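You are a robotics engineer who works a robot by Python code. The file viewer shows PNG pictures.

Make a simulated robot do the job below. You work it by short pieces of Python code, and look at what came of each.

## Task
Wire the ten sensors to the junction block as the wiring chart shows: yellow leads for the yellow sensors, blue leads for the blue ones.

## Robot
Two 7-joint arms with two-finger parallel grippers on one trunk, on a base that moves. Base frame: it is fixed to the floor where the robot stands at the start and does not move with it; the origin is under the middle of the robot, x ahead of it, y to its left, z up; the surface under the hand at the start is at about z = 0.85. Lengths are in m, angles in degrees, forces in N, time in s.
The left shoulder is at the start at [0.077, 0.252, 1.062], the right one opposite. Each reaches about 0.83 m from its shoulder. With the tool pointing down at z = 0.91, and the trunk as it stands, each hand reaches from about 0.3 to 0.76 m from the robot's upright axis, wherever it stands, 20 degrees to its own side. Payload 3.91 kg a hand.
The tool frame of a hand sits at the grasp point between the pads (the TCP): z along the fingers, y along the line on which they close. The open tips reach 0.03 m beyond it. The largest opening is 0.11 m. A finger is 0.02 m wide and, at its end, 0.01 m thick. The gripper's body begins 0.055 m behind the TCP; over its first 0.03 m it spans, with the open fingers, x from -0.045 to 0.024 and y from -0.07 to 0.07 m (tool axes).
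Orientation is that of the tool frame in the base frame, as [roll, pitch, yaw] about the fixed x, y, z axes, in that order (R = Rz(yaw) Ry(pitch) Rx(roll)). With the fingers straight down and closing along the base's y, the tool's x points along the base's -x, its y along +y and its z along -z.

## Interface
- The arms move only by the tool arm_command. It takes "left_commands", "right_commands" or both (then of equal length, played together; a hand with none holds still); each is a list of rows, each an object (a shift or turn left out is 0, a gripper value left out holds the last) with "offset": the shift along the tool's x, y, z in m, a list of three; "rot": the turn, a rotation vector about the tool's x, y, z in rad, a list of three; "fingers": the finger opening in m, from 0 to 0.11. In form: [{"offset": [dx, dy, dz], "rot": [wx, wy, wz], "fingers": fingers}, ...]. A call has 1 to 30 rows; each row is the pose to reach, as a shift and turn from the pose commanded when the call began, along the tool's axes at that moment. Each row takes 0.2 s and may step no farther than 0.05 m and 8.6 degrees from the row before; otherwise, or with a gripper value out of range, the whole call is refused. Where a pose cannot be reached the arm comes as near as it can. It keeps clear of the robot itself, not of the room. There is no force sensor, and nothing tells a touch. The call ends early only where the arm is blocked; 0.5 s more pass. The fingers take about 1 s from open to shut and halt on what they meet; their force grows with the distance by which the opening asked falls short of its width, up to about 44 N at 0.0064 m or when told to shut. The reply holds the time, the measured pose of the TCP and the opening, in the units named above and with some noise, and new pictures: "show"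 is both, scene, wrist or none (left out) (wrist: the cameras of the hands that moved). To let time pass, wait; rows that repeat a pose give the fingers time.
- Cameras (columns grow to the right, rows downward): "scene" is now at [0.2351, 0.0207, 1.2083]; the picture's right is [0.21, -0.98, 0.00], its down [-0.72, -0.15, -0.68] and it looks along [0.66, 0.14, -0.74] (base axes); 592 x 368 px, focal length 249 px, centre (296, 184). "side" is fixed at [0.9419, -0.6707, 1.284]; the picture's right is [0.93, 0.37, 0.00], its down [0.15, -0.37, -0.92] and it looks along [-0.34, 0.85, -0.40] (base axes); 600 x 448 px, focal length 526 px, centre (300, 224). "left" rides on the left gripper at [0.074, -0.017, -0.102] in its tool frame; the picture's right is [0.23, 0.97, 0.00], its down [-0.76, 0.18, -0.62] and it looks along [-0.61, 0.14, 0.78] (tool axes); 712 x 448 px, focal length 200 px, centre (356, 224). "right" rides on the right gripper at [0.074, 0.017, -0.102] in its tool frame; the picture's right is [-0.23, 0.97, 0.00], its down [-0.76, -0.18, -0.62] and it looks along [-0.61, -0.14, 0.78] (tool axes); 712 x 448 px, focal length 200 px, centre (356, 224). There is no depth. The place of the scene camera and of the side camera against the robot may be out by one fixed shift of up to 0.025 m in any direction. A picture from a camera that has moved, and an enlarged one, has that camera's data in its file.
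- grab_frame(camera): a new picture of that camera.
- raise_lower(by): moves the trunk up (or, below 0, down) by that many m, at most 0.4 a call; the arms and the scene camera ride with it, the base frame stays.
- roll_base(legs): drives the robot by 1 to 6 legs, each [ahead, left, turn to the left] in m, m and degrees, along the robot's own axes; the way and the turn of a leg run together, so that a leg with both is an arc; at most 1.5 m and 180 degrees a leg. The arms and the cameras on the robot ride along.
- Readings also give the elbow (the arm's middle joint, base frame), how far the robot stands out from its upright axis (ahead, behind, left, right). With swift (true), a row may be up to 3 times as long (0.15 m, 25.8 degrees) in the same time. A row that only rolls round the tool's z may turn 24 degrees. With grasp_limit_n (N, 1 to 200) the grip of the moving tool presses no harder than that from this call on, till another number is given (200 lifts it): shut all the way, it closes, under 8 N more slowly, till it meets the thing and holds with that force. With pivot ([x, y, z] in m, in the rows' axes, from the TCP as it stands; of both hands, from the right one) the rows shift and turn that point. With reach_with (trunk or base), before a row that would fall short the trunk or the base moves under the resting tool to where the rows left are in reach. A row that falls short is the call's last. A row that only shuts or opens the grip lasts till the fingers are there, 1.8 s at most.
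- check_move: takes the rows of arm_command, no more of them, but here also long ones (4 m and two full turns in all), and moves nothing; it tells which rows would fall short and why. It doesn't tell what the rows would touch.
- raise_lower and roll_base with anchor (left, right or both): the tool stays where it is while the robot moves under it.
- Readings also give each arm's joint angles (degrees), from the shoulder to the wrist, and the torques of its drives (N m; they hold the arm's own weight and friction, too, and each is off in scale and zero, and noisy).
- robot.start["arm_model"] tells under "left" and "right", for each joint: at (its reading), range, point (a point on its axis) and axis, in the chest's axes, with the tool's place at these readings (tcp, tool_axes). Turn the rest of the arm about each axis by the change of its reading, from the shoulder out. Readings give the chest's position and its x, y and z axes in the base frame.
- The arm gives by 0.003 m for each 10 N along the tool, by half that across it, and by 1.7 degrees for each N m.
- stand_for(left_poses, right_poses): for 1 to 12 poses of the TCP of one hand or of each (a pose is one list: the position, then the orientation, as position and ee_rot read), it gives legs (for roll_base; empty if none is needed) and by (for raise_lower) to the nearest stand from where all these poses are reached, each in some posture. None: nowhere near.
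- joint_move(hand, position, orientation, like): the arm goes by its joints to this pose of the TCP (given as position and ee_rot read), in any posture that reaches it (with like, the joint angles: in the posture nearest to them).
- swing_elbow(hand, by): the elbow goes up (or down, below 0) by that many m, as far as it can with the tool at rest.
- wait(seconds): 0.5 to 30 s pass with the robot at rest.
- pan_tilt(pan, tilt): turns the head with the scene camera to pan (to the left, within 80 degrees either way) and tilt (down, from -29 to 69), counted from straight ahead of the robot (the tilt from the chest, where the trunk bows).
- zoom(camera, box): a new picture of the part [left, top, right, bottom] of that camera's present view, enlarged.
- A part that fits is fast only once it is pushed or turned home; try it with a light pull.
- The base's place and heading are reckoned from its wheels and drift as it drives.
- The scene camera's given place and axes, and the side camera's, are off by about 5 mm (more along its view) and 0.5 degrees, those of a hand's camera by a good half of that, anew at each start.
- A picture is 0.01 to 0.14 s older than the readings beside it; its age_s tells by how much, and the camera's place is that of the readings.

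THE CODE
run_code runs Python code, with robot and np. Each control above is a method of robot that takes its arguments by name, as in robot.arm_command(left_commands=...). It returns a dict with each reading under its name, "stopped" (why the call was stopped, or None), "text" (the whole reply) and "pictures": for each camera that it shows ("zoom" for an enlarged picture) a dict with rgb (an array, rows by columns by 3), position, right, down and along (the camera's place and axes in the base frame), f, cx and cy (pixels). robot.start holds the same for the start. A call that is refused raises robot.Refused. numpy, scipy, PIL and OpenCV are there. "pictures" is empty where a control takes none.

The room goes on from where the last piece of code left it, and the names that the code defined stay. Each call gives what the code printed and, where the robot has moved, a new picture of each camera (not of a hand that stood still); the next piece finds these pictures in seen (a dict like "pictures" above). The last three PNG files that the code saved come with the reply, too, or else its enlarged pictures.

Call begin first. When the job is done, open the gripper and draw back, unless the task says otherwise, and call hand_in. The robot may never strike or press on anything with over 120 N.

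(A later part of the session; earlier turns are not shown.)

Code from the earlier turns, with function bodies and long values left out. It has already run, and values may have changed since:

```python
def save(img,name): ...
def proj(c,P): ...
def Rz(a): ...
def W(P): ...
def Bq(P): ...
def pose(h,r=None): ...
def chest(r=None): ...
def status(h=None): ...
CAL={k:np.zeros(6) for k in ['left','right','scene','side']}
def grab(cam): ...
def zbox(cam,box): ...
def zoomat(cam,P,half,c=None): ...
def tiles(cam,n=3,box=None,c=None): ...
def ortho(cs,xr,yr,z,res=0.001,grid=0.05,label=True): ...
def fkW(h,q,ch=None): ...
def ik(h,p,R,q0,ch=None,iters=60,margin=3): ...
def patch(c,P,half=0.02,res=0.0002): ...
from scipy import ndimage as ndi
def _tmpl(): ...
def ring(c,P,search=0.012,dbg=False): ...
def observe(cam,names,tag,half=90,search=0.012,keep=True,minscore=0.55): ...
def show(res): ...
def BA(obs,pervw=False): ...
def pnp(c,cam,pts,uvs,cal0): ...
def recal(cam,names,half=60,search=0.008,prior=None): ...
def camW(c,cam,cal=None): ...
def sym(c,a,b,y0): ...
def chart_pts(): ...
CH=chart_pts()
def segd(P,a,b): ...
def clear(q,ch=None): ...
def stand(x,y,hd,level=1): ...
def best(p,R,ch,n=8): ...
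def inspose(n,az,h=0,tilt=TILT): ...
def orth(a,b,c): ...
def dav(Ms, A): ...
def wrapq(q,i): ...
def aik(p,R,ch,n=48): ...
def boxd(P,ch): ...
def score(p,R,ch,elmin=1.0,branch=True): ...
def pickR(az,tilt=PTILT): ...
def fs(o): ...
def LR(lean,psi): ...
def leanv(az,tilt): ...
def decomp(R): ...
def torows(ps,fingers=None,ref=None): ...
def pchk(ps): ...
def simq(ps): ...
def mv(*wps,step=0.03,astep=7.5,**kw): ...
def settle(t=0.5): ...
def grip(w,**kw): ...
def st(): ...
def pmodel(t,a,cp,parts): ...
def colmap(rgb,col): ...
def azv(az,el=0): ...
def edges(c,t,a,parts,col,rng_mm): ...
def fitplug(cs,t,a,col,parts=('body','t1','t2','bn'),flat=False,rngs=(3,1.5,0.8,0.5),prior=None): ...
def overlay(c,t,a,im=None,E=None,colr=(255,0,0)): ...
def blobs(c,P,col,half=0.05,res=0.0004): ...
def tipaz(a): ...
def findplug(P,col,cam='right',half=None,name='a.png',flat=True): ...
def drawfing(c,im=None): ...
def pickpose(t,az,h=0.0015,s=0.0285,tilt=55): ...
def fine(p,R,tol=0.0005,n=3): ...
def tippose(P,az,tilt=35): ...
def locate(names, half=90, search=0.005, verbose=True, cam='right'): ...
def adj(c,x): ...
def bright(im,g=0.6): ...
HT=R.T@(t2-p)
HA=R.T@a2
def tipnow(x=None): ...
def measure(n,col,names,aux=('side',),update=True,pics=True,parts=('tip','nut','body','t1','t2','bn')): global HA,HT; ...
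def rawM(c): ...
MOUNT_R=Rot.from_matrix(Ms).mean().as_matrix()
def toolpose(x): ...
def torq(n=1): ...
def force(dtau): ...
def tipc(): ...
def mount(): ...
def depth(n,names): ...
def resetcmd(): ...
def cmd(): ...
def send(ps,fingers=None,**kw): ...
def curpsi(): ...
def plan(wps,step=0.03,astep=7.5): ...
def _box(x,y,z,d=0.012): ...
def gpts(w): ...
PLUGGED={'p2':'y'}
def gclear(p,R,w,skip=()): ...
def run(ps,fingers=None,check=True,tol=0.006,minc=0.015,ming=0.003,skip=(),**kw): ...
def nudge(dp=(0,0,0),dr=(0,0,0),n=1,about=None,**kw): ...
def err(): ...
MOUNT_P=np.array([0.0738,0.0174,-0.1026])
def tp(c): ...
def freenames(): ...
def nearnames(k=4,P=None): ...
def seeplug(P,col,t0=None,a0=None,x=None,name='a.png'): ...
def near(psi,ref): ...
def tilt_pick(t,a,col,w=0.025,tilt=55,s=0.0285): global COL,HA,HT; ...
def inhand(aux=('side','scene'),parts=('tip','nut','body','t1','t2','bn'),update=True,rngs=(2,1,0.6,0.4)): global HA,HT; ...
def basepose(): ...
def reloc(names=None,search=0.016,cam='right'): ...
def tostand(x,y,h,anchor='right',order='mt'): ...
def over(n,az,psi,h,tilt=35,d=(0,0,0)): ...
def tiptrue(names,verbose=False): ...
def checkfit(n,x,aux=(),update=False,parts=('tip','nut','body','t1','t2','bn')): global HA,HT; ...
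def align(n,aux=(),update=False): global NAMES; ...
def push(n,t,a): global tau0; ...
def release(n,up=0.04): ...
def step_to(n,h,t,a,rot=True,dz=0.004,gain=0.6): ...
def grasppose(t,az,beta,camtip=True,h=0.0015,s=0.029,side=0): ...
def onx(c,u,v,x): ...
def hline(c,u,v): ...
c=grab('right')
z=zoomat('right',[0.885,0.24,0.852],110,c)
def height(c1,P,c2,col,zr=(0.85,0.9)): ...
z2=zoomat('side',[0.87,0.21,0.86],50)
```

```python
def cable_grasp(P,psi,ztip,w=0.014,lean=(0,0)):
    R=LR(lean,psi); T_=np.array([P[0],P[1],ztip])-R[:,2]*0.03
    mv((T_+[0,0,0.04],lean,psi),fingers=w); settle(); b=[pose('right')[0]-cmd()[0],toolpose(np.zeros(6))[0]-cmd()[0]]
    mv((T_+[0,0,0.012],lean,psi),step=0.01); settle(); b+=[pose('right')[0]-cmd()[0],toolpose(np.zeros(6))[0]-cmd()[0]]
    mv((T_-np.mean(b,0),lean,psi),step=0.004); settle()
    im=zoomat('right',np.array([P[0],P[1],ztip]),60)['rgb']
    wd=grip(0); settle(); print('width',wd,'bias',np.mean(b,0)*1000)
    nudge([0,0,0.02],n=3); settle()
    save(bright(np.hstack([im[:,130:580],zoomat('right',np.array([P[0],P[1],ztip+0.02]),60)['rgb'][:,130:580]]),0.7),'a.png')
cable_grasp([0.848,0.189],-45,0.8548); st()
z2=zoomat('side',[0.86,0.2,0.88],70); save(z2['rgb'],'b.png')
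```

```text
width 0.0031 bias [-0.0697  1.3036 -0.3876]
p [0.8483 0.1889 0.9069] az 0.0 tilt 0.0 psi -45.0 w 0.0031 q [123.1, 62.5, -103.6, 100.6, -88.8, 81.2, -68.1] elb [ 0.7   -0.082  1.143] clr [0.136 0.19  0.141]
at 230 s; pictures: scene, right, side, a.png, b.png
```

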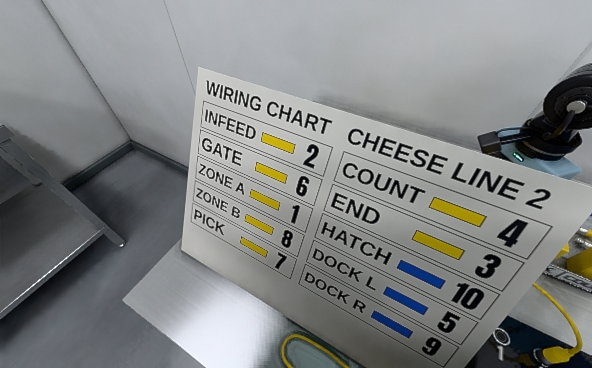

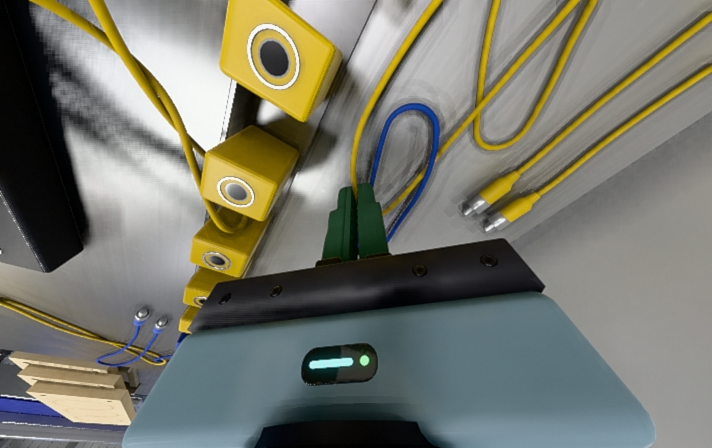

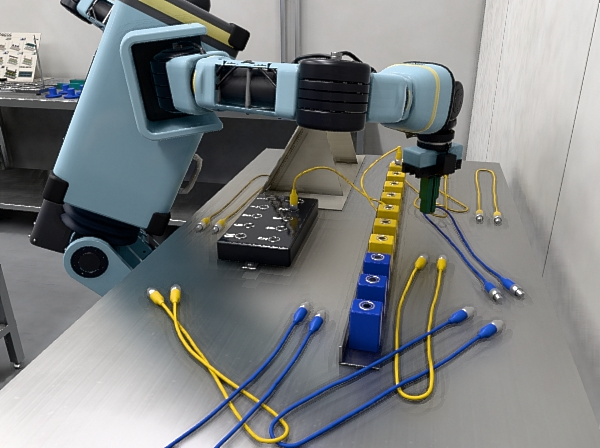

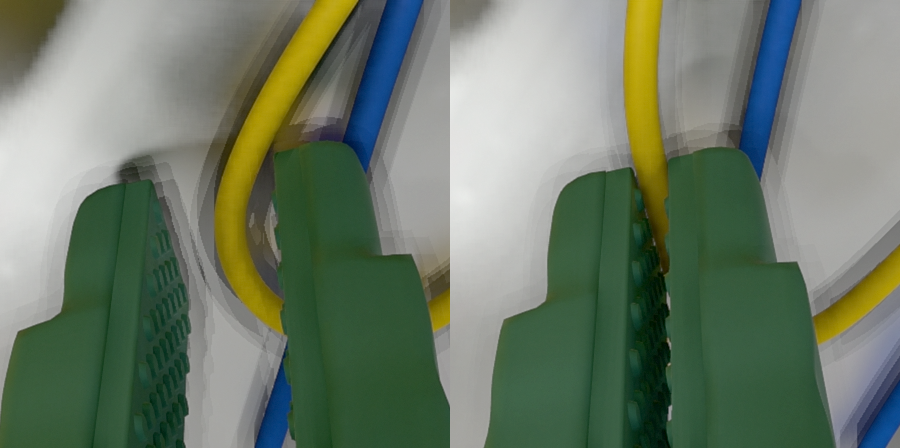

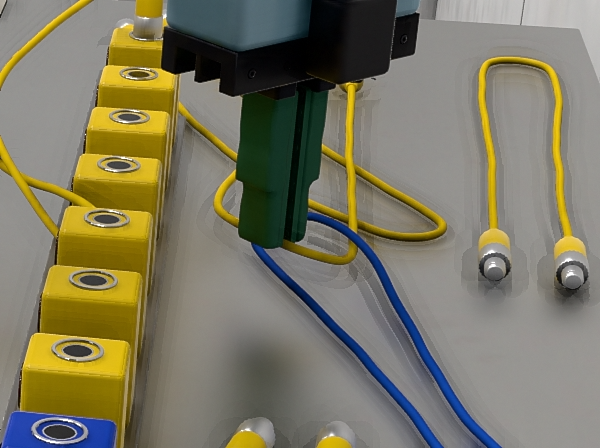

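```python
mv(([0.88,0.10,0.96],[0,0],-45),([0.89,0.02,1.04],leanv(0,10),-20),step=0.012); settle(); st()
z2=zoomat('side',[0.87,0.15,0.92],130); save(z2['rgb'],'a.png')
mv(([0.88,0.0,1.17],leanv(0,20),-10),step=0.012); settle(); st()
z2=zoomat('side',[0.87,0.1,0.98],160); save(z2['rgb'],'b.png')
```

```text
p [0.8898 0.0202 1.0376] az 0.0 tilt 10.0 psi -20.0 w 0.0032 q [135.7, 82.6, -95.4, 98.5, -92.6, 95.7, -115.6] elb [ 0.626 -0.174  1.157] clr [0.172 0.236 0.124]
p [0.8806 0.0014 1.1698] az 0.0 tilt 20.0 psi -10.0 w 0.0032 q [144.7, 81.1, -83.1, 97.3, -95.8, 109.1, -128.3] elb [ 0.624 -0.172  1.178] clr [0.172 0.256 0.155]
at 238 s; pictures: scene, right, side, a.png, b.png
```

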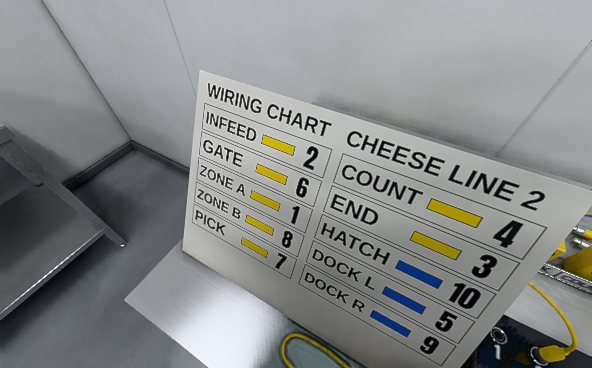

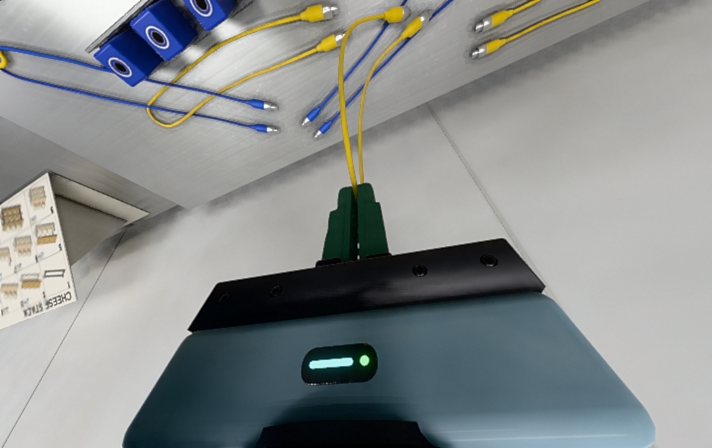

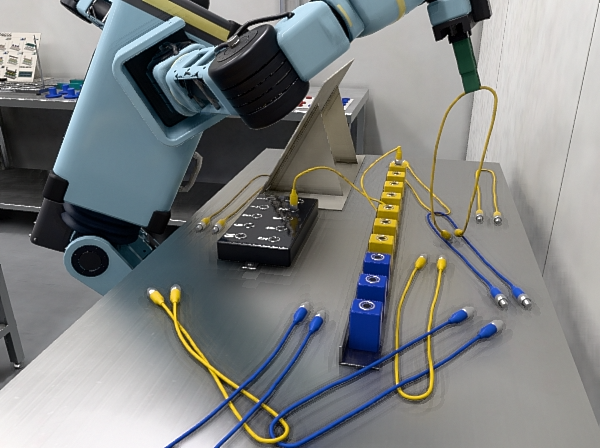

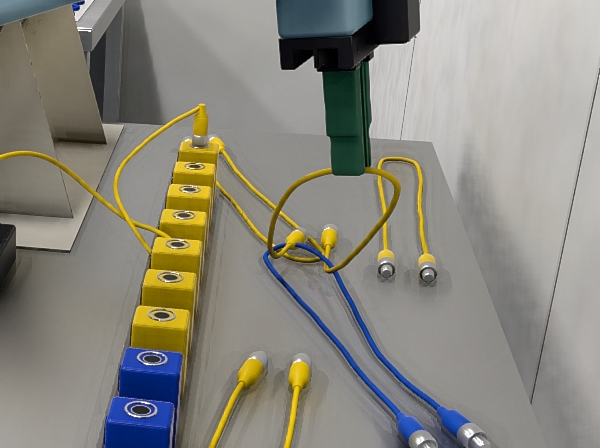

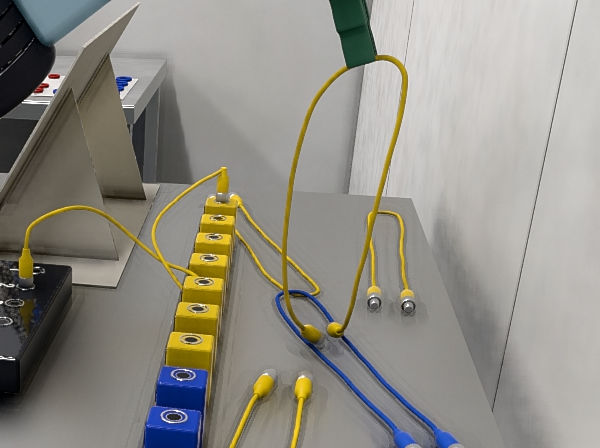

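```python
mv(([0.87,-0.03,1.25],leanv(0,35),-10),([0.85,-0.08,1.34],leanv(-10,50),-20),step=0.015); settle(); st()
mv(([0.74,-0.25,1.34],leanv(-20,50),-30),step=0.015); settle(); st()
print(fs(score(*cmd(),stand(0.05,0.08,0))),fs(score(*cmd(),stand(0.22,0.26,10))),fs(score(*cmd(),stand(0.12,0.1,0))))
```

```text
p [ 0.8515 -0.0795  1.3392] az -10.0 tilt 50.0 psi -20.0 w 0.0032 q [156.6, 80.8, -68.3, 98.3, -117.8, 114.7, -135.6] elb [ 0.611 -0.179  1.197] clr [0.172 0.276 0.213]
Traceback (most recent call last):
  File "code52", line 2, in <module>
    mv(([0.74,-0.25,1.34],leanv(-20,50),-30),step=0.015); settle(); st()
    ~~^^^^^^^^^^^^^^^^^^^^^^^^^^^^^^^^^^^^^^^^^^^^^^^^^^
  File "code27", line 50, in mv
    def mv(*wps,step=0.03,astep=7.5,**kw): run(plan(wps,step,astep),**kw)
                                           ~~~^^^^^^^^^^^^^^^^^^^^^^^^^^^
  File "code37", line 43, in run
    if 'every row is in reach' not in t: raise RuntimeError('CHECK '+t)
                                         ^^^^^^^^^^^^^^^^^^^^^^^^^^^^^^
RuntimeError: CHECK right hand would fall short: row 2, 3, 4, 5, 6, 7, 8, 9, 10, 11, 12, 13, 14 (row 2: joint 1, 6 at its end (1 is at the shoulder); short by 0.005 m and 0.0 degrees; another posture of the arm reaches the last pose; with reach_with the robot looks for a place from which the rows are in reach)
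at 243 s; pictures: scene, right, side
```

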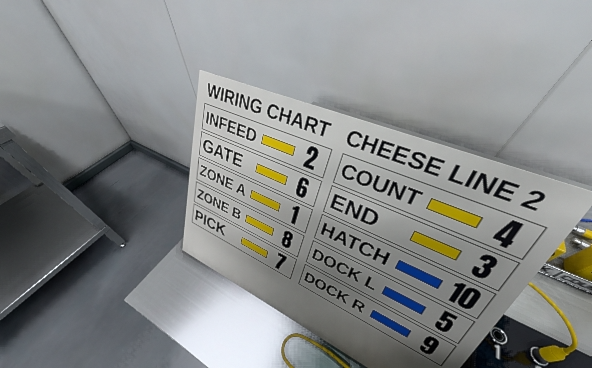

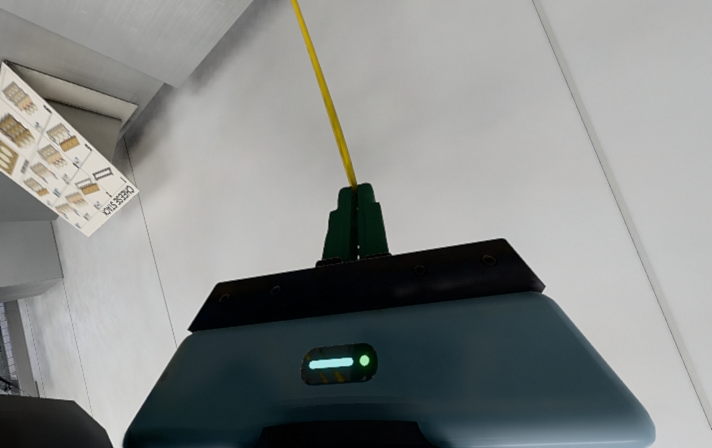

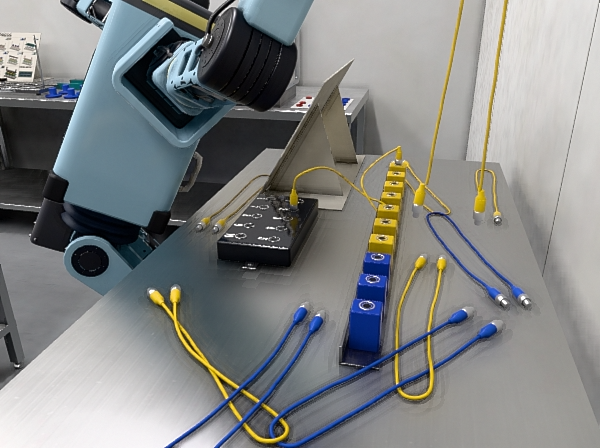

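```python
c=grab('side'); print(onx(c,419,213,0.83),onx(c,479,220,0.9))
tostand(0.05,0.14,29,anchor=None); st()
tostand(0.05,0.10,0,order='tm'); st()
```

```text
[ 0.83   -0.1049  0.9896] [ 0.9    -0.1877  1.0203]
base [ 0.054  0.14  29.393] None
p [ 0.6794 -0.2035  1.3402] az -9.5 tilt 49.9 psi -20.0 w 0.0032 q [156.6, 80.8, -68.3, 98.3, -117.8, 114.7, -135.6] elb [ 0.441 -0.302  1.194] clr [0.371 0.275 0.387]
base [ 0.048  0.103 -0.407] None
p [ 0.6777 -0.206   1.3396] az -9.4 tilt 49.9 psi -20.1 w 0.0032 q [143.7, 39.0, -71.9, 78.2, -113.3, 93.6, -127.2] elb [ 0.354 -0.34   1.267] clr [0.418 0.348 0.387]
at 256 s; pictures: scene, right, left, side
```

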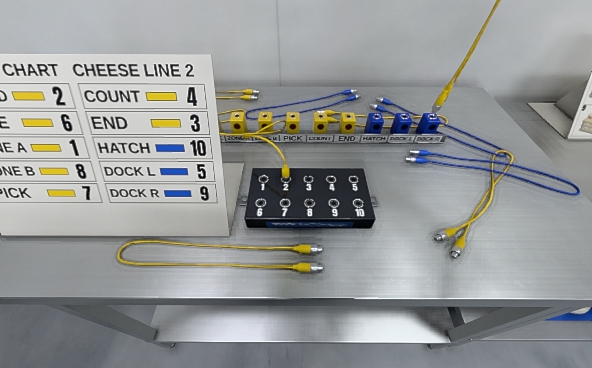

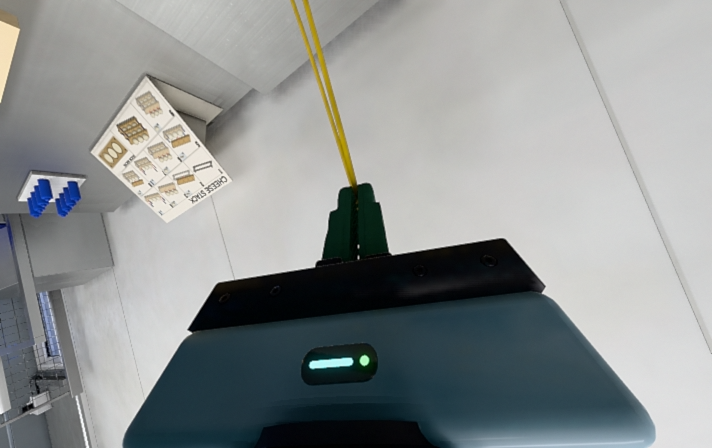

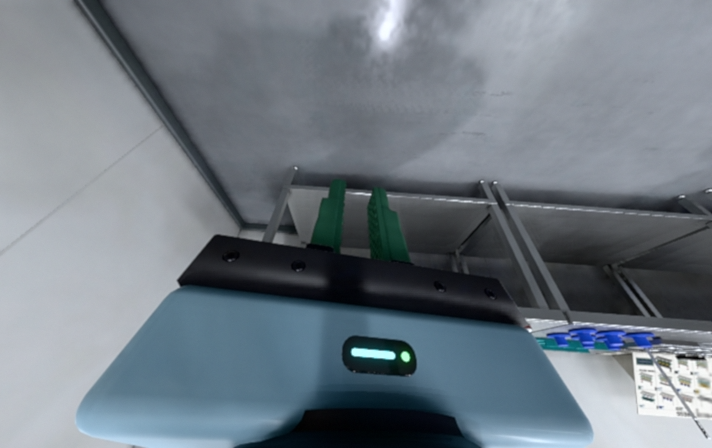

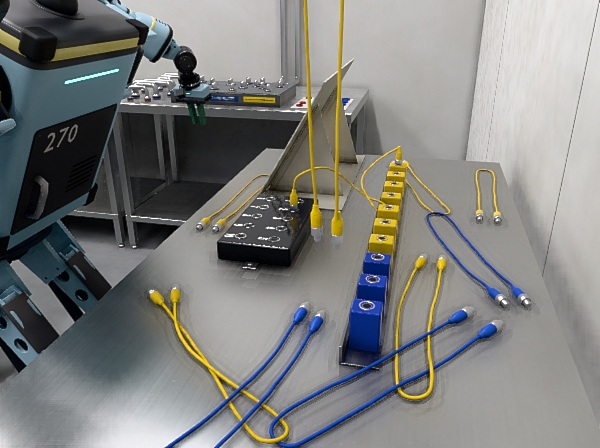

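```python
def ftip(P,lean,psi): return (np.array(P)-LR(lean,psi)[:,2]*0.03,lean,psi)
mv(ftip([0.55,-0.125,1.26],leanv(-10,45),-20),step=0.012); settle(1.5); st()
mv(ftip([0.55,-0.125,1.205],leanv(-10,35),-20),step=0.01); settle(); 
z2=zoomat('side',[0.55,-0.12,0.89],100); save(z2['rgb'],'a.png')
mv(ftip([0.56,-0.20,1.15],leanv(-15,28),-20),ftip([0.585,-0.32,1.03],leanv(-25,15),-20),step=0.012); settle(); st()
```

```text
p [ 0.5287 -0.1219  1.2806] az -10.0 tilt 45.0 psi -20.0 w 0.0032 q [147.1, 43.9, -71.9, 113.0, -99.3, 107.6, -97.2] elb [ 0.331 -0.365  1.27 ] clr [0.348 0.353 0.53 ]
p [ 0.5787 -0.3156  1.0582] az -25.0 tilt 15.0 psi -20.0 w 0.0032 q [124.9, 65.4, -83.9, 100.1, -97.1, 95.1, -127.1] elb [ 0.271 -0.444  1.169] clr [0.459 0.248 0.44 ]
at 273 s; pictures: scene, right, side, a.png
```

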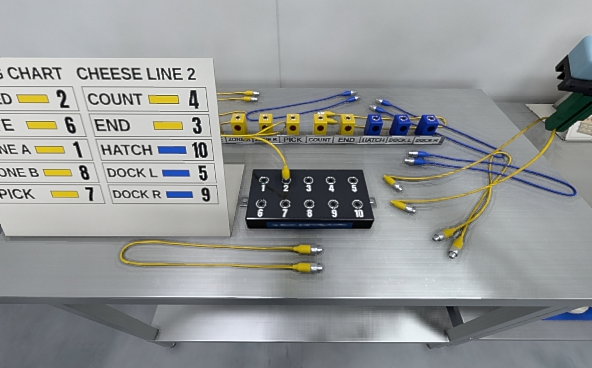

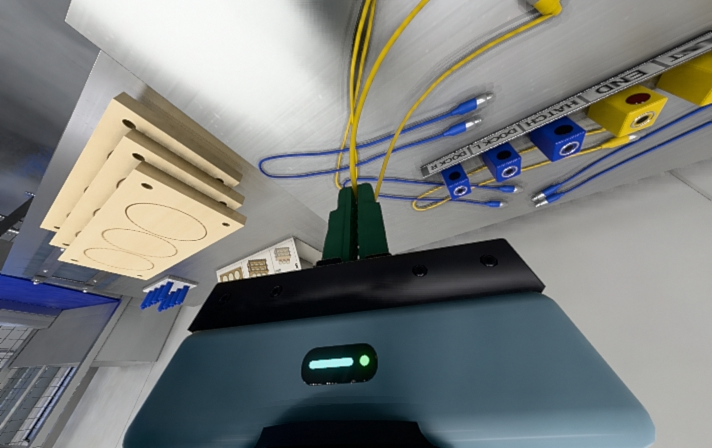

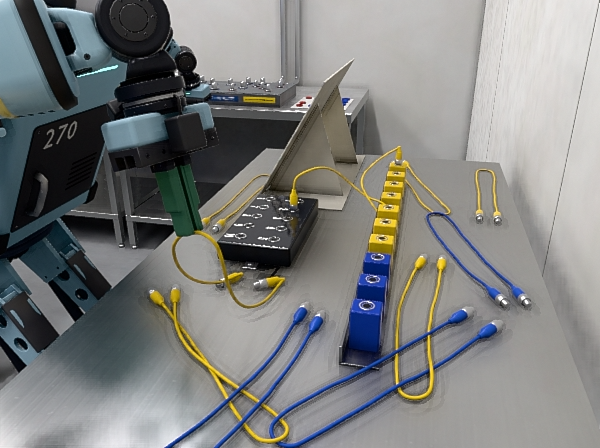

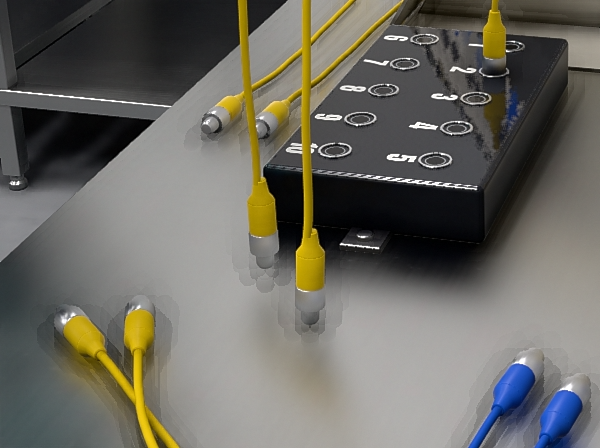

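```python
mv(ftip([0.59,-0.43,0.93],leanv(-40,5),-40),ftip([0.59,-0.45,0.875],[0,0],-50),step=0.012); grip(0.02); nudge([0,0,0.06],n=3)
mv(([0.56,-0.2,1.0],leanv(90,25),-90),fingers=0.025); settle(); st(); reloc()
def survey(xr,yr,name='b.png',box=(0,0,712,298),z=0.855,res=0.0006,n=2):
    c=grab('right'); cr=tiles('right',n,list(box),c); save(ortho([c]+cr,xr,yr,z,res),name)
survey((0.38,0.8),(-0.42,0.1))
```

```text
p [ 0.5604 -0.2024  1.002 ] az 90.0 tilt 25.0 psi -90.0 w 0.0252 q [114.3, 61.7, -81.8, 97.2, -69.8, 81.9, -55.2] elb [ 0.293 -0.435  1.141] clr [0.383 0.218 0.44 ]
reloc ['p10', 'p5', 'DOCKL', 'DOCKR', 'HATCH'] [ 2.   1.8 -0.4] [0.   0.   0.25] res 0.04 base [ 0.049  0.102 -0.155]
at 281 s; pictures: scene, right, side, b.png
```

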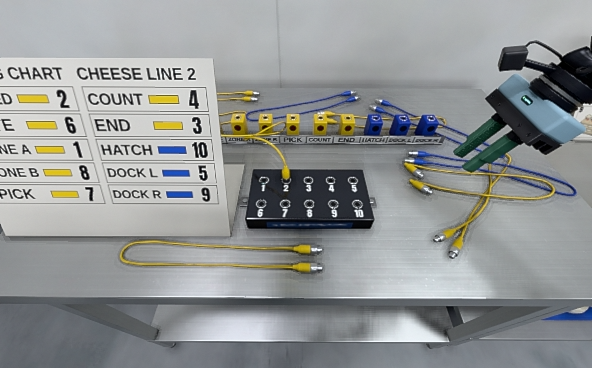

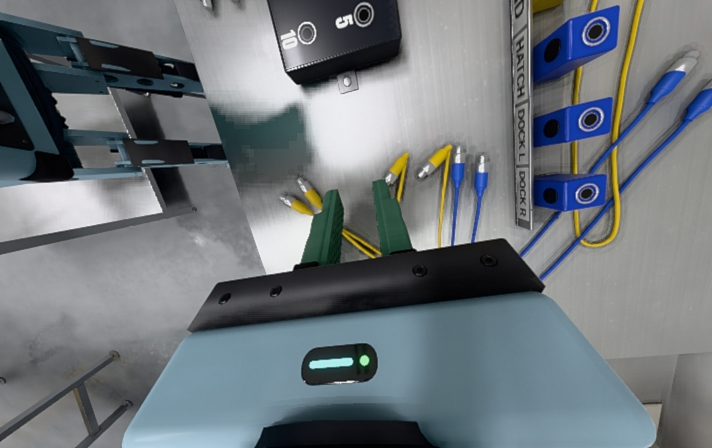

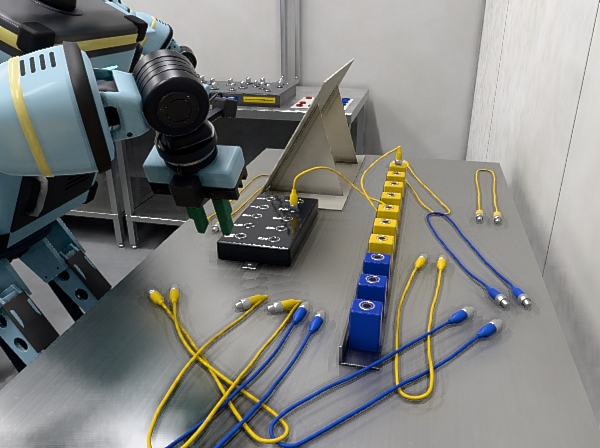

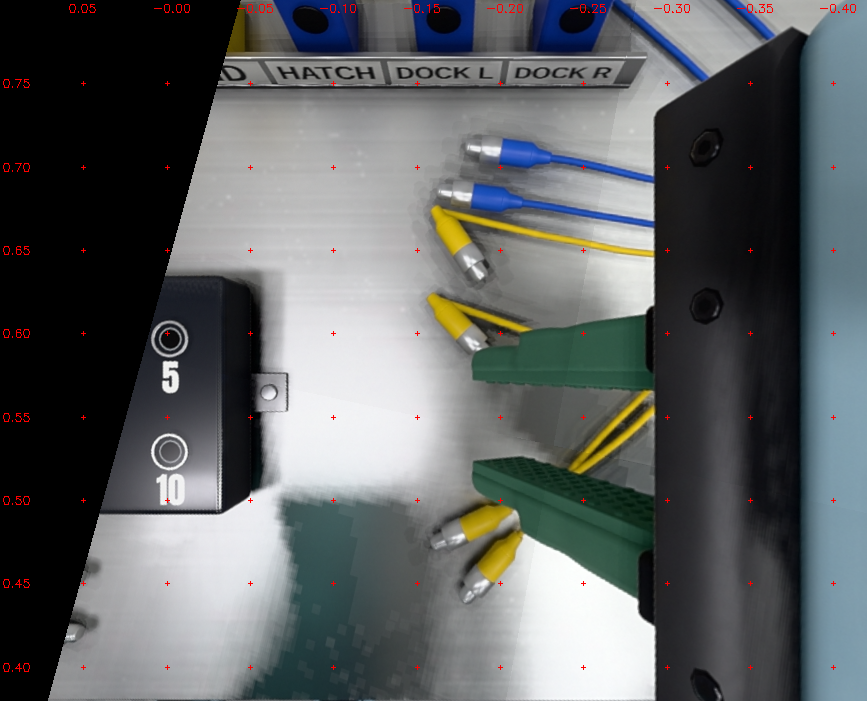

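```python
TP={}
def top_pick(P,col,beta=0,w=0.024,psi_ref=None,camtip=None,h=0.003,s=0.029,side=0,lift=0.03,t=None,a=None,**kw):
    if t is None: t,a,z=seeplug(P,col)
    az=tipaz(a); ref=curpsi()[1] if psi_ref is None else psi_ref
    if camtip is None: camtip=abs(near(az-180,ref)-ref)<abs(near(az,ref)-ref)
    zb=[]
    for hh in (0.04,0.016):
        pp,l,psi=grasppose(t,tipaz(a),beta,camtip,h,s,side); psi=near(psi,ref)
        mv((pp+[0,0,hh-h],l,psi),fingers=w,step=0.02,**kw); settle()
        try: t,a,z=seeplug(t+a*0.025,col,t,a)
        except RuntimeError as e: print(' ',e); z=grab('right')
        p,R=tp(z); zb+=[p[2]-cmd()[0][2],pose('right')[0][2]-cmd()[0][2]]
    bias=p-cmd()[0]; bias[2]=np.mean(zb)
    pp,l,psi=grasppose(t,tipaz(a),beta,camtip,h,s,side); psi=near(psi,ref)
    mv((pp-bias,l,psi),step=0.005,**kw); settle()
    wd=grip(0.0); p,R=cmd(); TP.update(t=R.T@(t-p),az=tipaz(a),l=l,psi=psi,z=p[2],col=col)
    print(' width',wd,'psi',psi)
    if not 0.0120<wd<0.0148: raise RuntimeError('odd grip')
    nudge([0,0,lift],n=max(2,int(lift/0.012)))
def laypose(tip,az,psi_ref=None,h=0.0):
    d=az-TP['az']; ref=TP['psi'] if psi_ref is None else psi_ref; psi=near(TP['psi']+d,ref)
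    l=(Rz(d)@np.r_[TP['l'],0])[:2]; p=np.array([tip[0],tip[1],0.8573])-LR(l,psi)@TP['t']; p[2]=TP['z']+h
    return p,l,psi
def lay(tip,az,psi_ref=None,w=0.025,h0=0.025):
    mv(laypose(tip,az,psi_ref,h0),step=0.02); mv(laypose(tip,az,psi_ref,0.0005),step=0.006); settle(); grip(w); settle(); nudge([0,0,0.05],n=3)
    return np.array([tip[0],tip[1],0.8573]),-azv(az)
mv(([0.60,-0.175,0.95],[0,0],-130),fingers=0.024); settle()
top_pick([0.605,-0.175],'y')
t,a=lay([0.535,-0.105],112)
mv((cmd()[0]+[0,0,0.03],leanv(112,30),-68)); settle(); st()
t,a,z=seeplug(t+a*0.03,'y')
```

```text
plug body [ 0.6079 -0.1718] az -136.1 55 41 0.086
 plug body [ 0.6077 -0.1708] az -137.4 58 40 0.118
 plug body [ 0.6086 -0.1713] az -137.3 57 41 0.111
 width 0.0132 psi -137.34677587292143
p [ 0.5473 -0.1324  0.964 ] az 112.0 tilt 30.0 psi -68.0 w 0.0252 q [104.0, 52.6, -74.3, 95.3, -68.8, 86.3, -70.2] elb [ 0.335 -0.4    1.096] clr [0.315 0.18  0.423]
 plug body [ 0.5457 -0.132 ] az 113.2 62 60 0.049
at 304 s; pictures: scene, right, side, a.png
```

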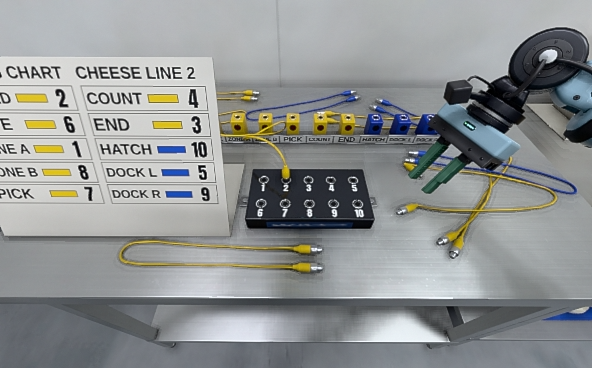

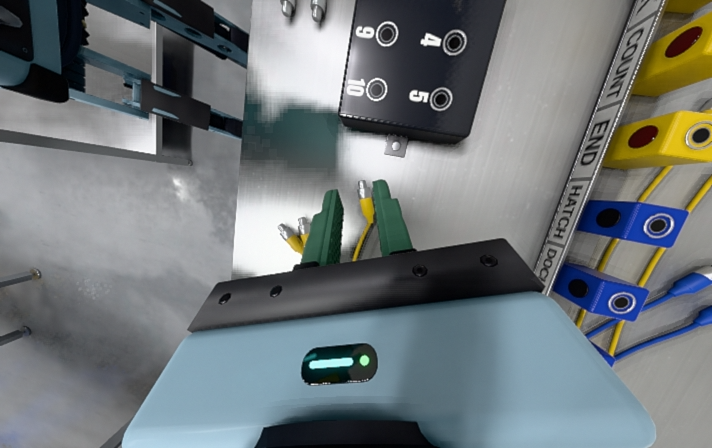

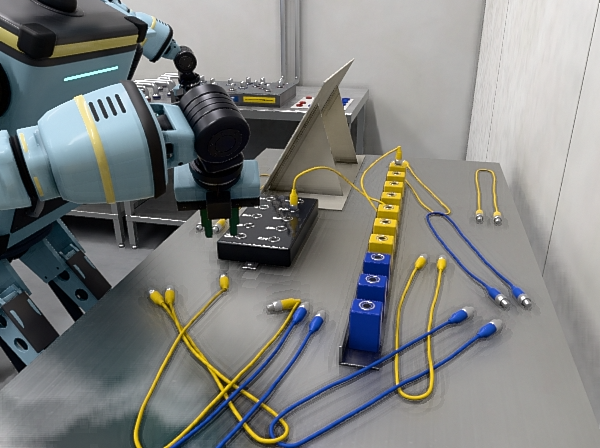

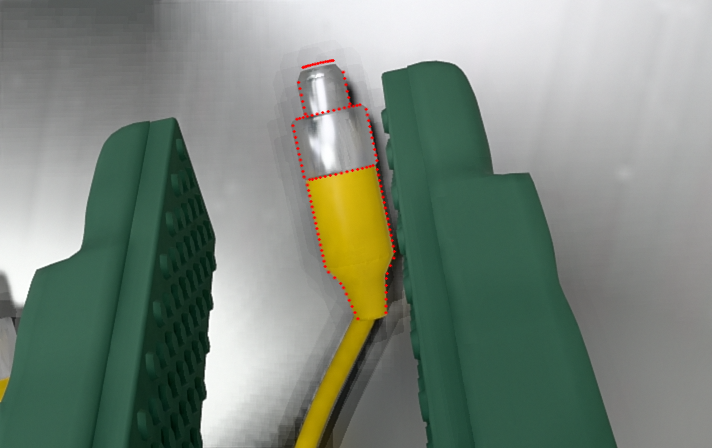

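```python
tilt_pick(t,a,'y')
for az in (10,20,30,45):
    p,l,psi=over('p1',az,az,-0.01); R=LR(l,psi); o=score(p,R,chest()); print(az,gclear(p,R,0.026),fs(o),np.linalg.norm((p+gpts(0.026)@R.T)[:,None]-CH[None],axis=2).min())
mv(([0.56,-0.11,1.0],leanv(110,40),-65))
mv(([0.60,0.0,1.06],leanv(50,20),0),over('p1',25,25,0.08),step=0.02); settle(); st()
```

```text
plug body [ 0.5471 -0.1316] az 113.1 64 60 0.038
 plug body [ 0.5467 -0.1323] az 113.1 64 59 0.044
locate ['p10', 'p5', 'p9'] shift mm [ 0.86 -0.72 -0.92] deg [-0.03  0.05 -0.01] res mm 0.02
 plug body [ 0.547  -0.1329] az 112.3 42 38 0.077
 width 0.0132 HT [12.2629  0.8408 50.0789] HA [-0.5739 -0.0032 -0.8189] corner h 0.6
10 (0.0077, 'block')  1.5 0.008302630184166666
20 (0.0073, 'p2')  1.7 0.013615434167361808
30 (0.004, 'p2')  1.8 0.022381473726534422
45 (0.0, 'p2')  2.0 0.03943052777998446
p [0.578  0.1542 1.0135] az 25.0 tilt 35.0 psi 25.0 w 0.0132 q [118.6, 12.9, -87.2, 101.8, -119.1, 77.7, -113.3] elb [ 0.441 -0.201  1.152] clr [0.049 0.232 0.457]
at 317 s; pictures: scene, right, side, a.png
```

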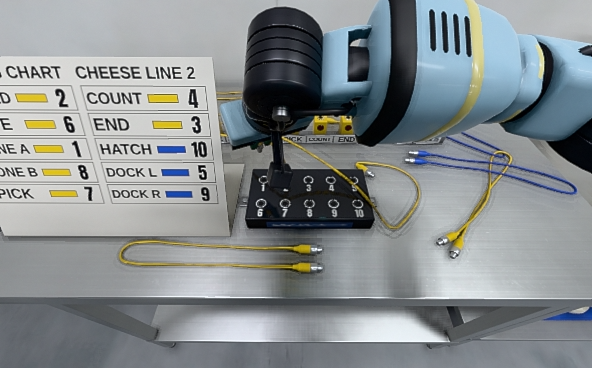

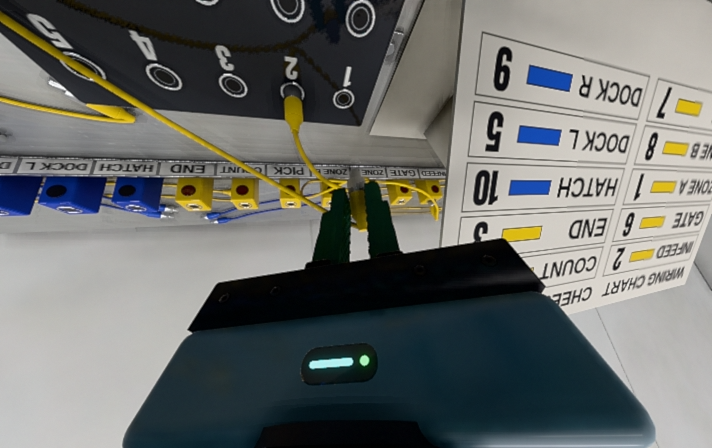

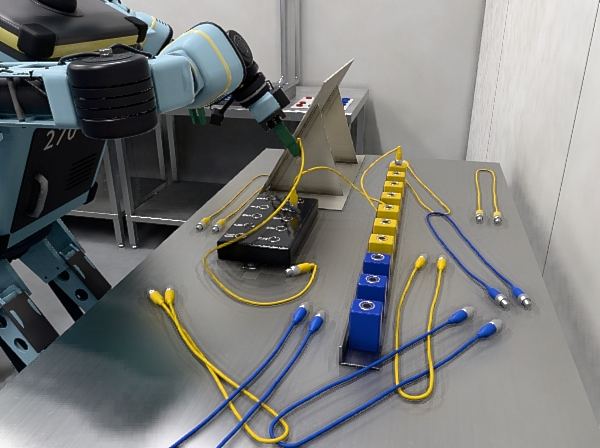

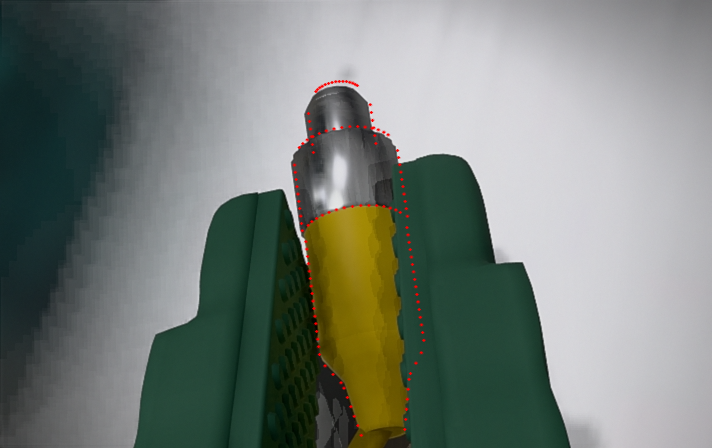

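```python
def release(n,up=0.04,w=0.021,**kw):
    PLUGGED[n]=COL; grip(w); p,R=cmd(); l,s=curpsi()
    mv((p-R[:,2]*0.035,l,s),(p-R[:,2]*0.045+[0,0,up],l,s),step=0.015,skip=(n,),ming=0.001,**kw)
HT[1]=0.0003
mv(over('p1',25,25,0.018),step=0.015)
t,a=align('p1',aux=('side',),update=True); print(HT,HA)
```

```text
locate ['p1', 'p6', 'p7', 'p3', 'p8', 'p4'] shift mm [-0.27 -0.37 -1.25] deg [-0.03 -0.06  0.01] res mm 0.02
 fit 112 81 0.096 change mm [ 1.48  0.53 -0.55] tip-socket [-0.64 -0.04 16.47] lean [-0.4  0.1]
 at [0.53 0.   8.58] [-0.3  0.1] ['p1', 'p6', 'p7', 'p3']
 at [0.75 0.27 4.1 ] [-0.4  0.1] ['p1', 'p6', 'p7', 'p3']
 fit 100 73 0.116 change mm [ 0.17 -0.13  0.02] tip-socket [0.92 0.14 4.12] lean [-0.7  0.2]
[0.0113 0.0002 0.0514] [-0.5669  0.0076 -0.8237]
at 322 s; pictures: scene, right, side, m.png
```

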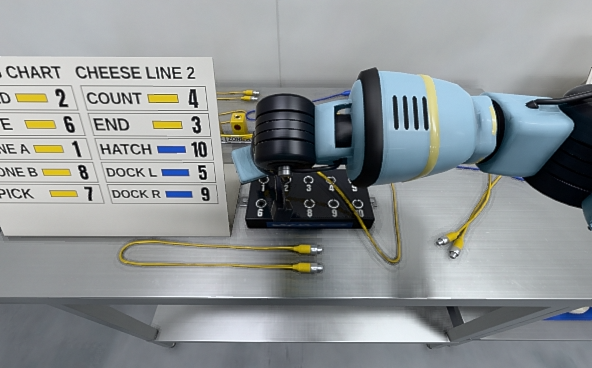

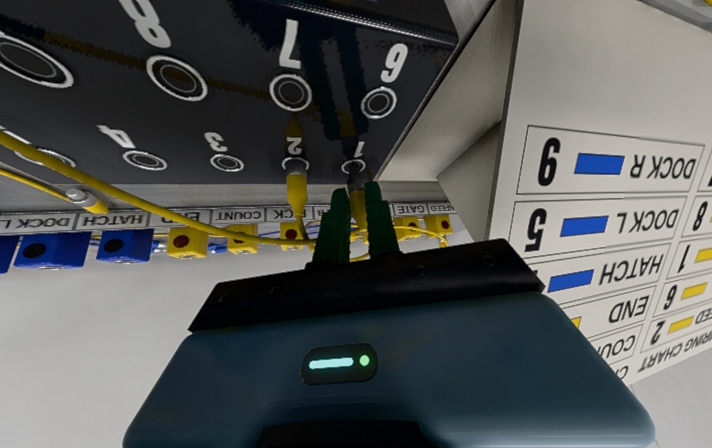

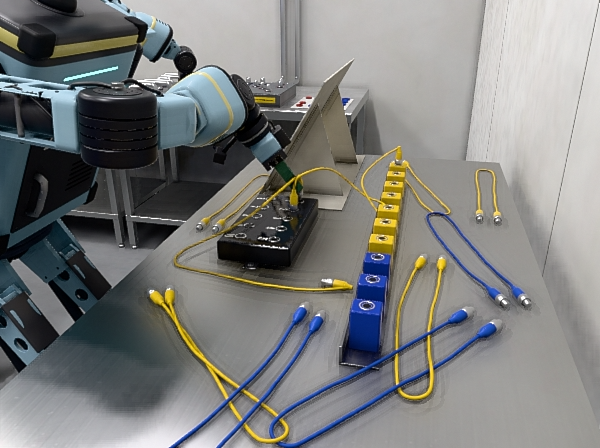

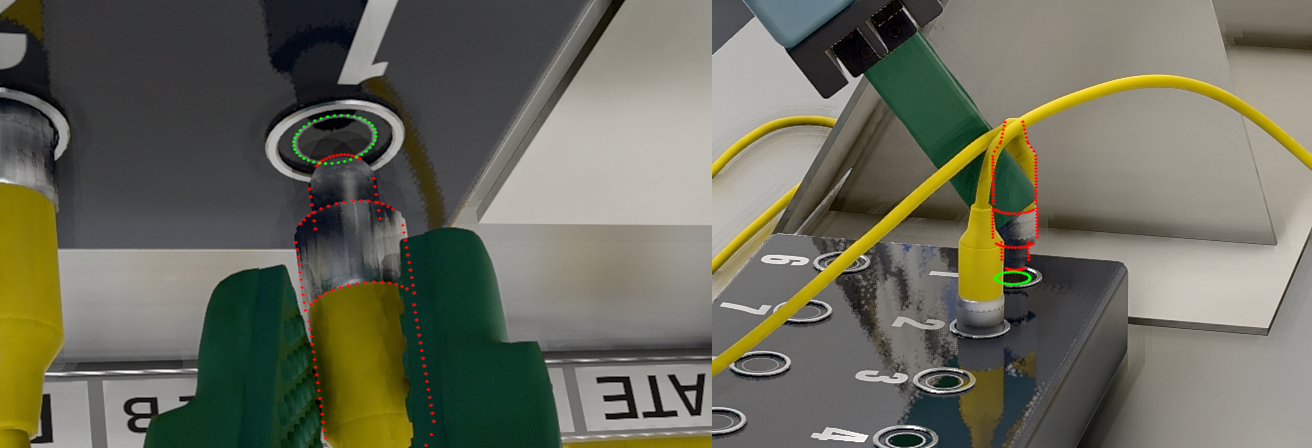

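```python
push('p1',t,a); release('p1',up=0.06)
mv(([0.58,-0.02,1.06],leanv(20,15),-10),([0.62,-0.12,1.0],[0,0],-120),fingers=0.024); settle(); st()
survey((0.42,0.84),(-0.3,0.22))
```

```text
enter [ 0.36 -0.08 -2.01] F [1.3 2.9 2.1]
 cmd -7.5 [ 0.38 -0.03 -4.24] F [1.1 0.7 6.8] 3
 cmd -11.5 [ 0.49 -0.03 -5.6 ] F [ 1.  -0.3 10.5] 3
 cmd -15.5 [ 0.36  0.03 -9.73] F [ 1.3 -0.1 10.6] 3
 cmd -19.5 [ 0.48  0.05 -9.78] F [ 1.5  0.9 17.2] 3
 pull [ 0.38 -0.03 -9.8 ] F [ 2.1  1.7 -2.2]
 fit 41 32 0.131 change mm [ 0.06 -0.19 -0.01] tip-socket [ 0.46 -0.22 -9.78] lean [-0.6  0.2]
p [ 0.6194 -0.1201  0.9996] az 0.0 tilt 0.0 psi -120.0 w 0.0241 q [114.7, 36.7, -80.0, 85.7, -92.0, 98.9, -11.7] elb [ 0.394 -0.33   1.144] clr [0.245 0.223 0.363]
at 340 s; pictures: scene, right, side, m.png, b.png
```

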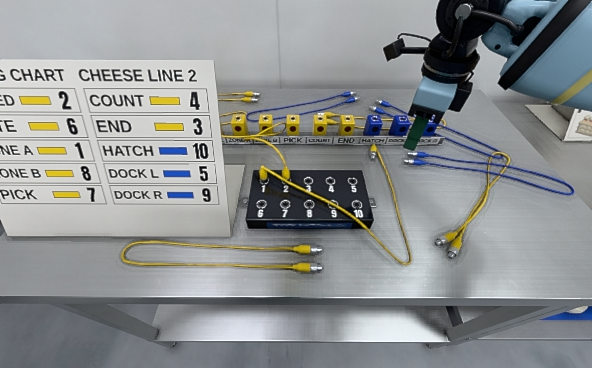

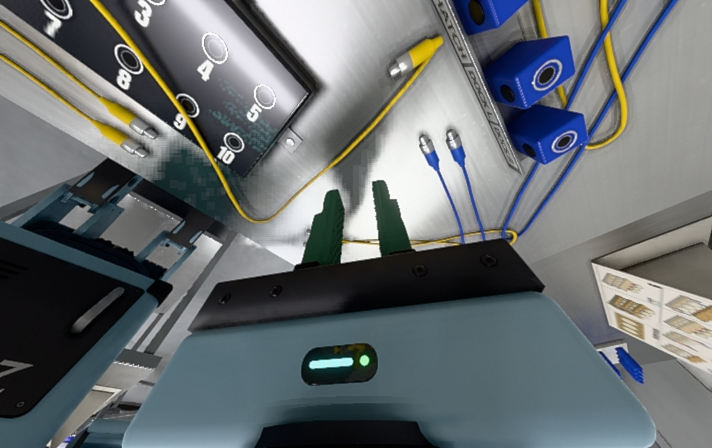

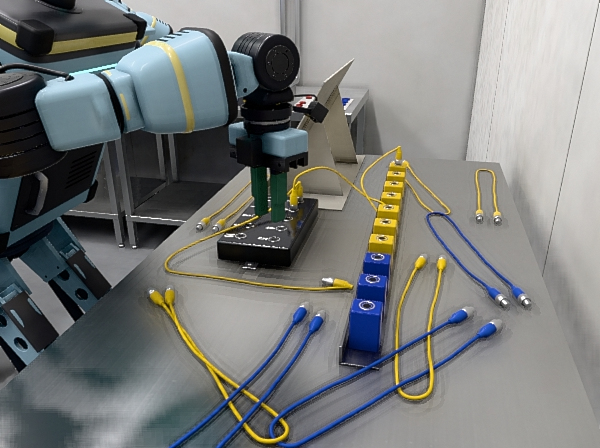

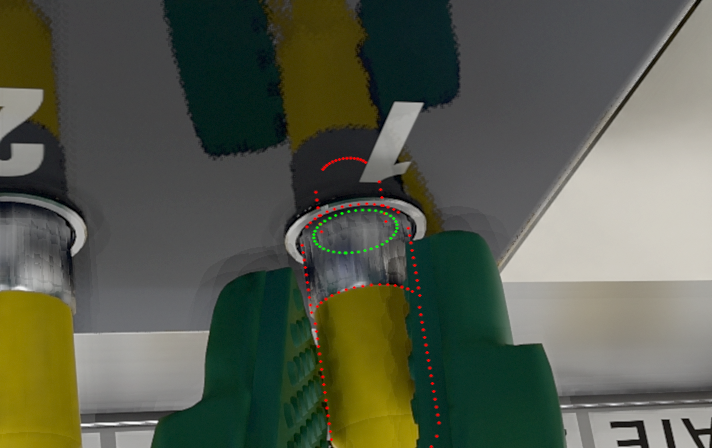

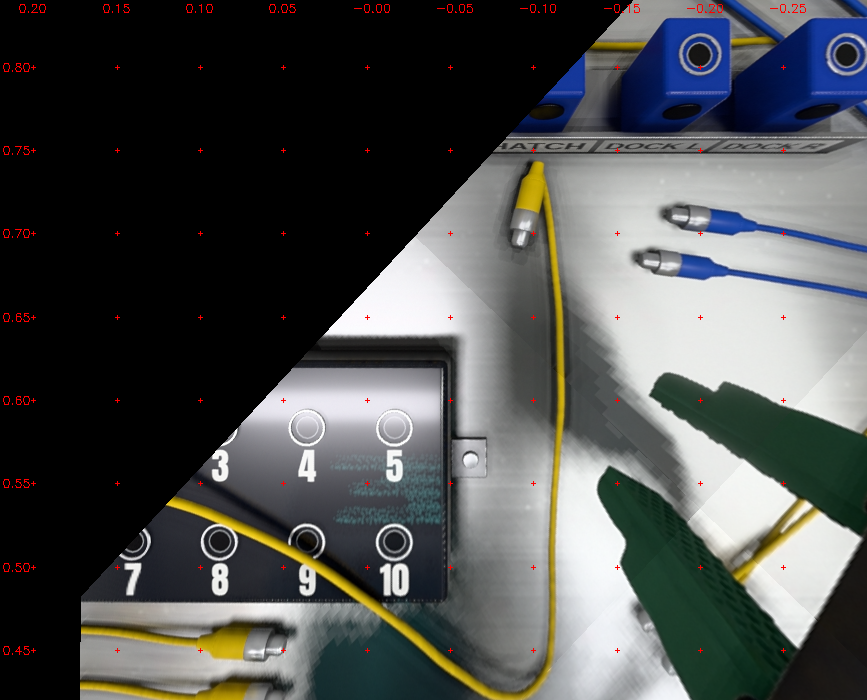

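```python
mv(([0.70,-0.095,0.96],[0,0],-15),fingers=0.021); settle()
top_pick([0.722,-0.098],'y',w=0.021,h=0.004,s=0.017,camtip=True)
t,a=lay([0.655,-0.115],68)
mv((cmd()[0]+[-0.01,-0.025,0.03],leanv(68,30),-112)); settle(); st()
t,a,z=seeplug(t+a*0.03,'y')
```

```text
plug body [ 0.7224 -0.097 ] az 165.4 49 40 0.065
 plug body [ 0.7221 -0.0969] az 165.6 53 40 0.057
 plug body [ 0.7206 -0.0965] az 165.5 53 39 0.095
 width 0.0134 psi -14.540691862203232
p [ 0.6381 -0.1576  0.966 ] az 68.0 tilt 30.0 psi -112.0 w 0.0253 q [100.4, 51.1, -68.0, 88.9, -84.0, 74.0, -34.1] elb [ 0.334 -0.395  1.088] clr [0.349 0.169 0.369]
 plug body [ 0.643 -0.147] az 67.9 62 58 0.077
at 359 s; pictures: scene, right, side, a.png
```

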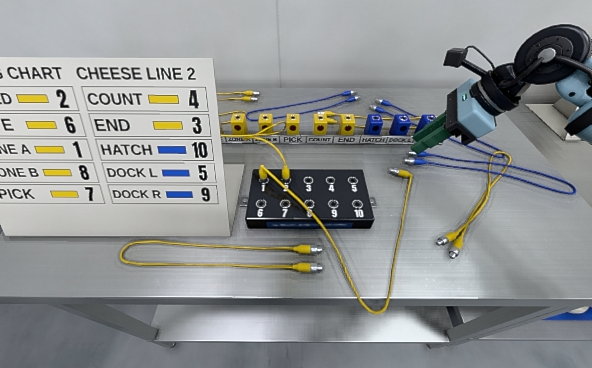

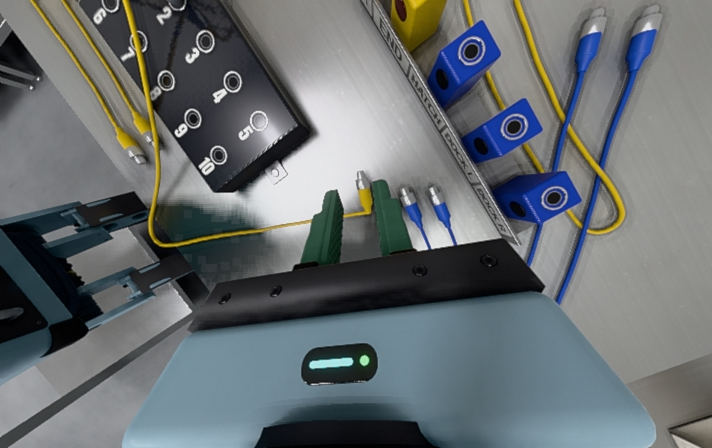

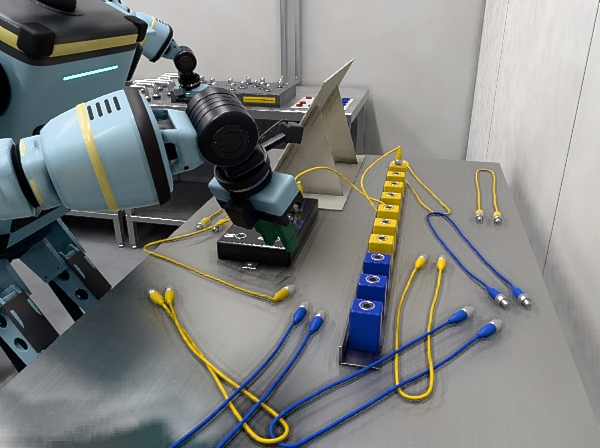

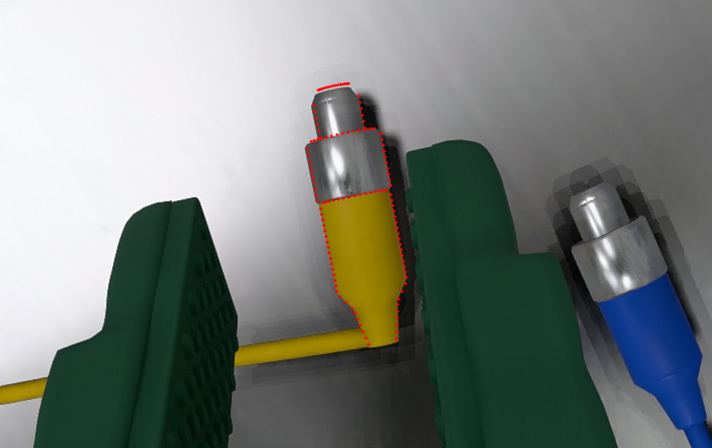

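```python
_tilt_pick=tilt_pick
CAMT=MOUNT_P+MOUNT_R@CAL['right'][:3]
def tilt_pick(t,a,col,**kw):
    global HT
    _tilt_pick(t,a,col,**kw); v=HT-CAMT; HT=HT+0.001*v/np.linalg.norm(v); HT[1]=0.0002+0.3*(HT[1]-0.0002)
tilt_pick(t,a,'y')
mv(([0.62,-0.12,1.05],leanv(60,45),-110),([0.62,-0.03,1.28],leanv(30,60),-110),step=0.02); settle(); st()
z2=zbox('side',[150,0,450,300]); save(z2['rgb'],'a.png')
mv(([0.63,0.07,1.44],leanv(25,85),-110),step=0.015); settle(); st()
```

```text
plug body [ 0.6419 -0.1471] az 68.2 62 58 0.057
 plug body [ 0.6419 -0.1473] az 68.1 62 60 0.081
locate ['DOCKL', 'p5', 'p10'] shift mm [ 0.27 -0.55 -0.43] deg [-0.11 -0.06  0.03] res mm 0.03
 plug body [ 0.6438 -0.1483] az 67.5 41 37 0.066
 width 0.0131 HT [12.07    0.5935 47.7017] HA [-0.5751 -0.0025 -0.8181] corner h -0.6
p [ 0.6196 -0.03    1.2807] az 30.0 tilt 60.0 psi -110.0 w 0.0131 q [126.8, 40.7, -61.6, 105.9, -108.1, 73.3, -2.4] elb [ 0.374 -0.347  1.209] clr [0.288 0.288 0.445]
p [0.6288 0.0714 1.4403] az 25.0 tilt 85.0 psi -110.0 w 0.0131 q [139.6, 22.2, -62.5, 91.7, -129.9, 66.6, 5.6] elb [ 0.397 -0.253  1.278] clr [0.292 0.357 0.455]
at 376 s; pictures: scene, right, side, a.png
```

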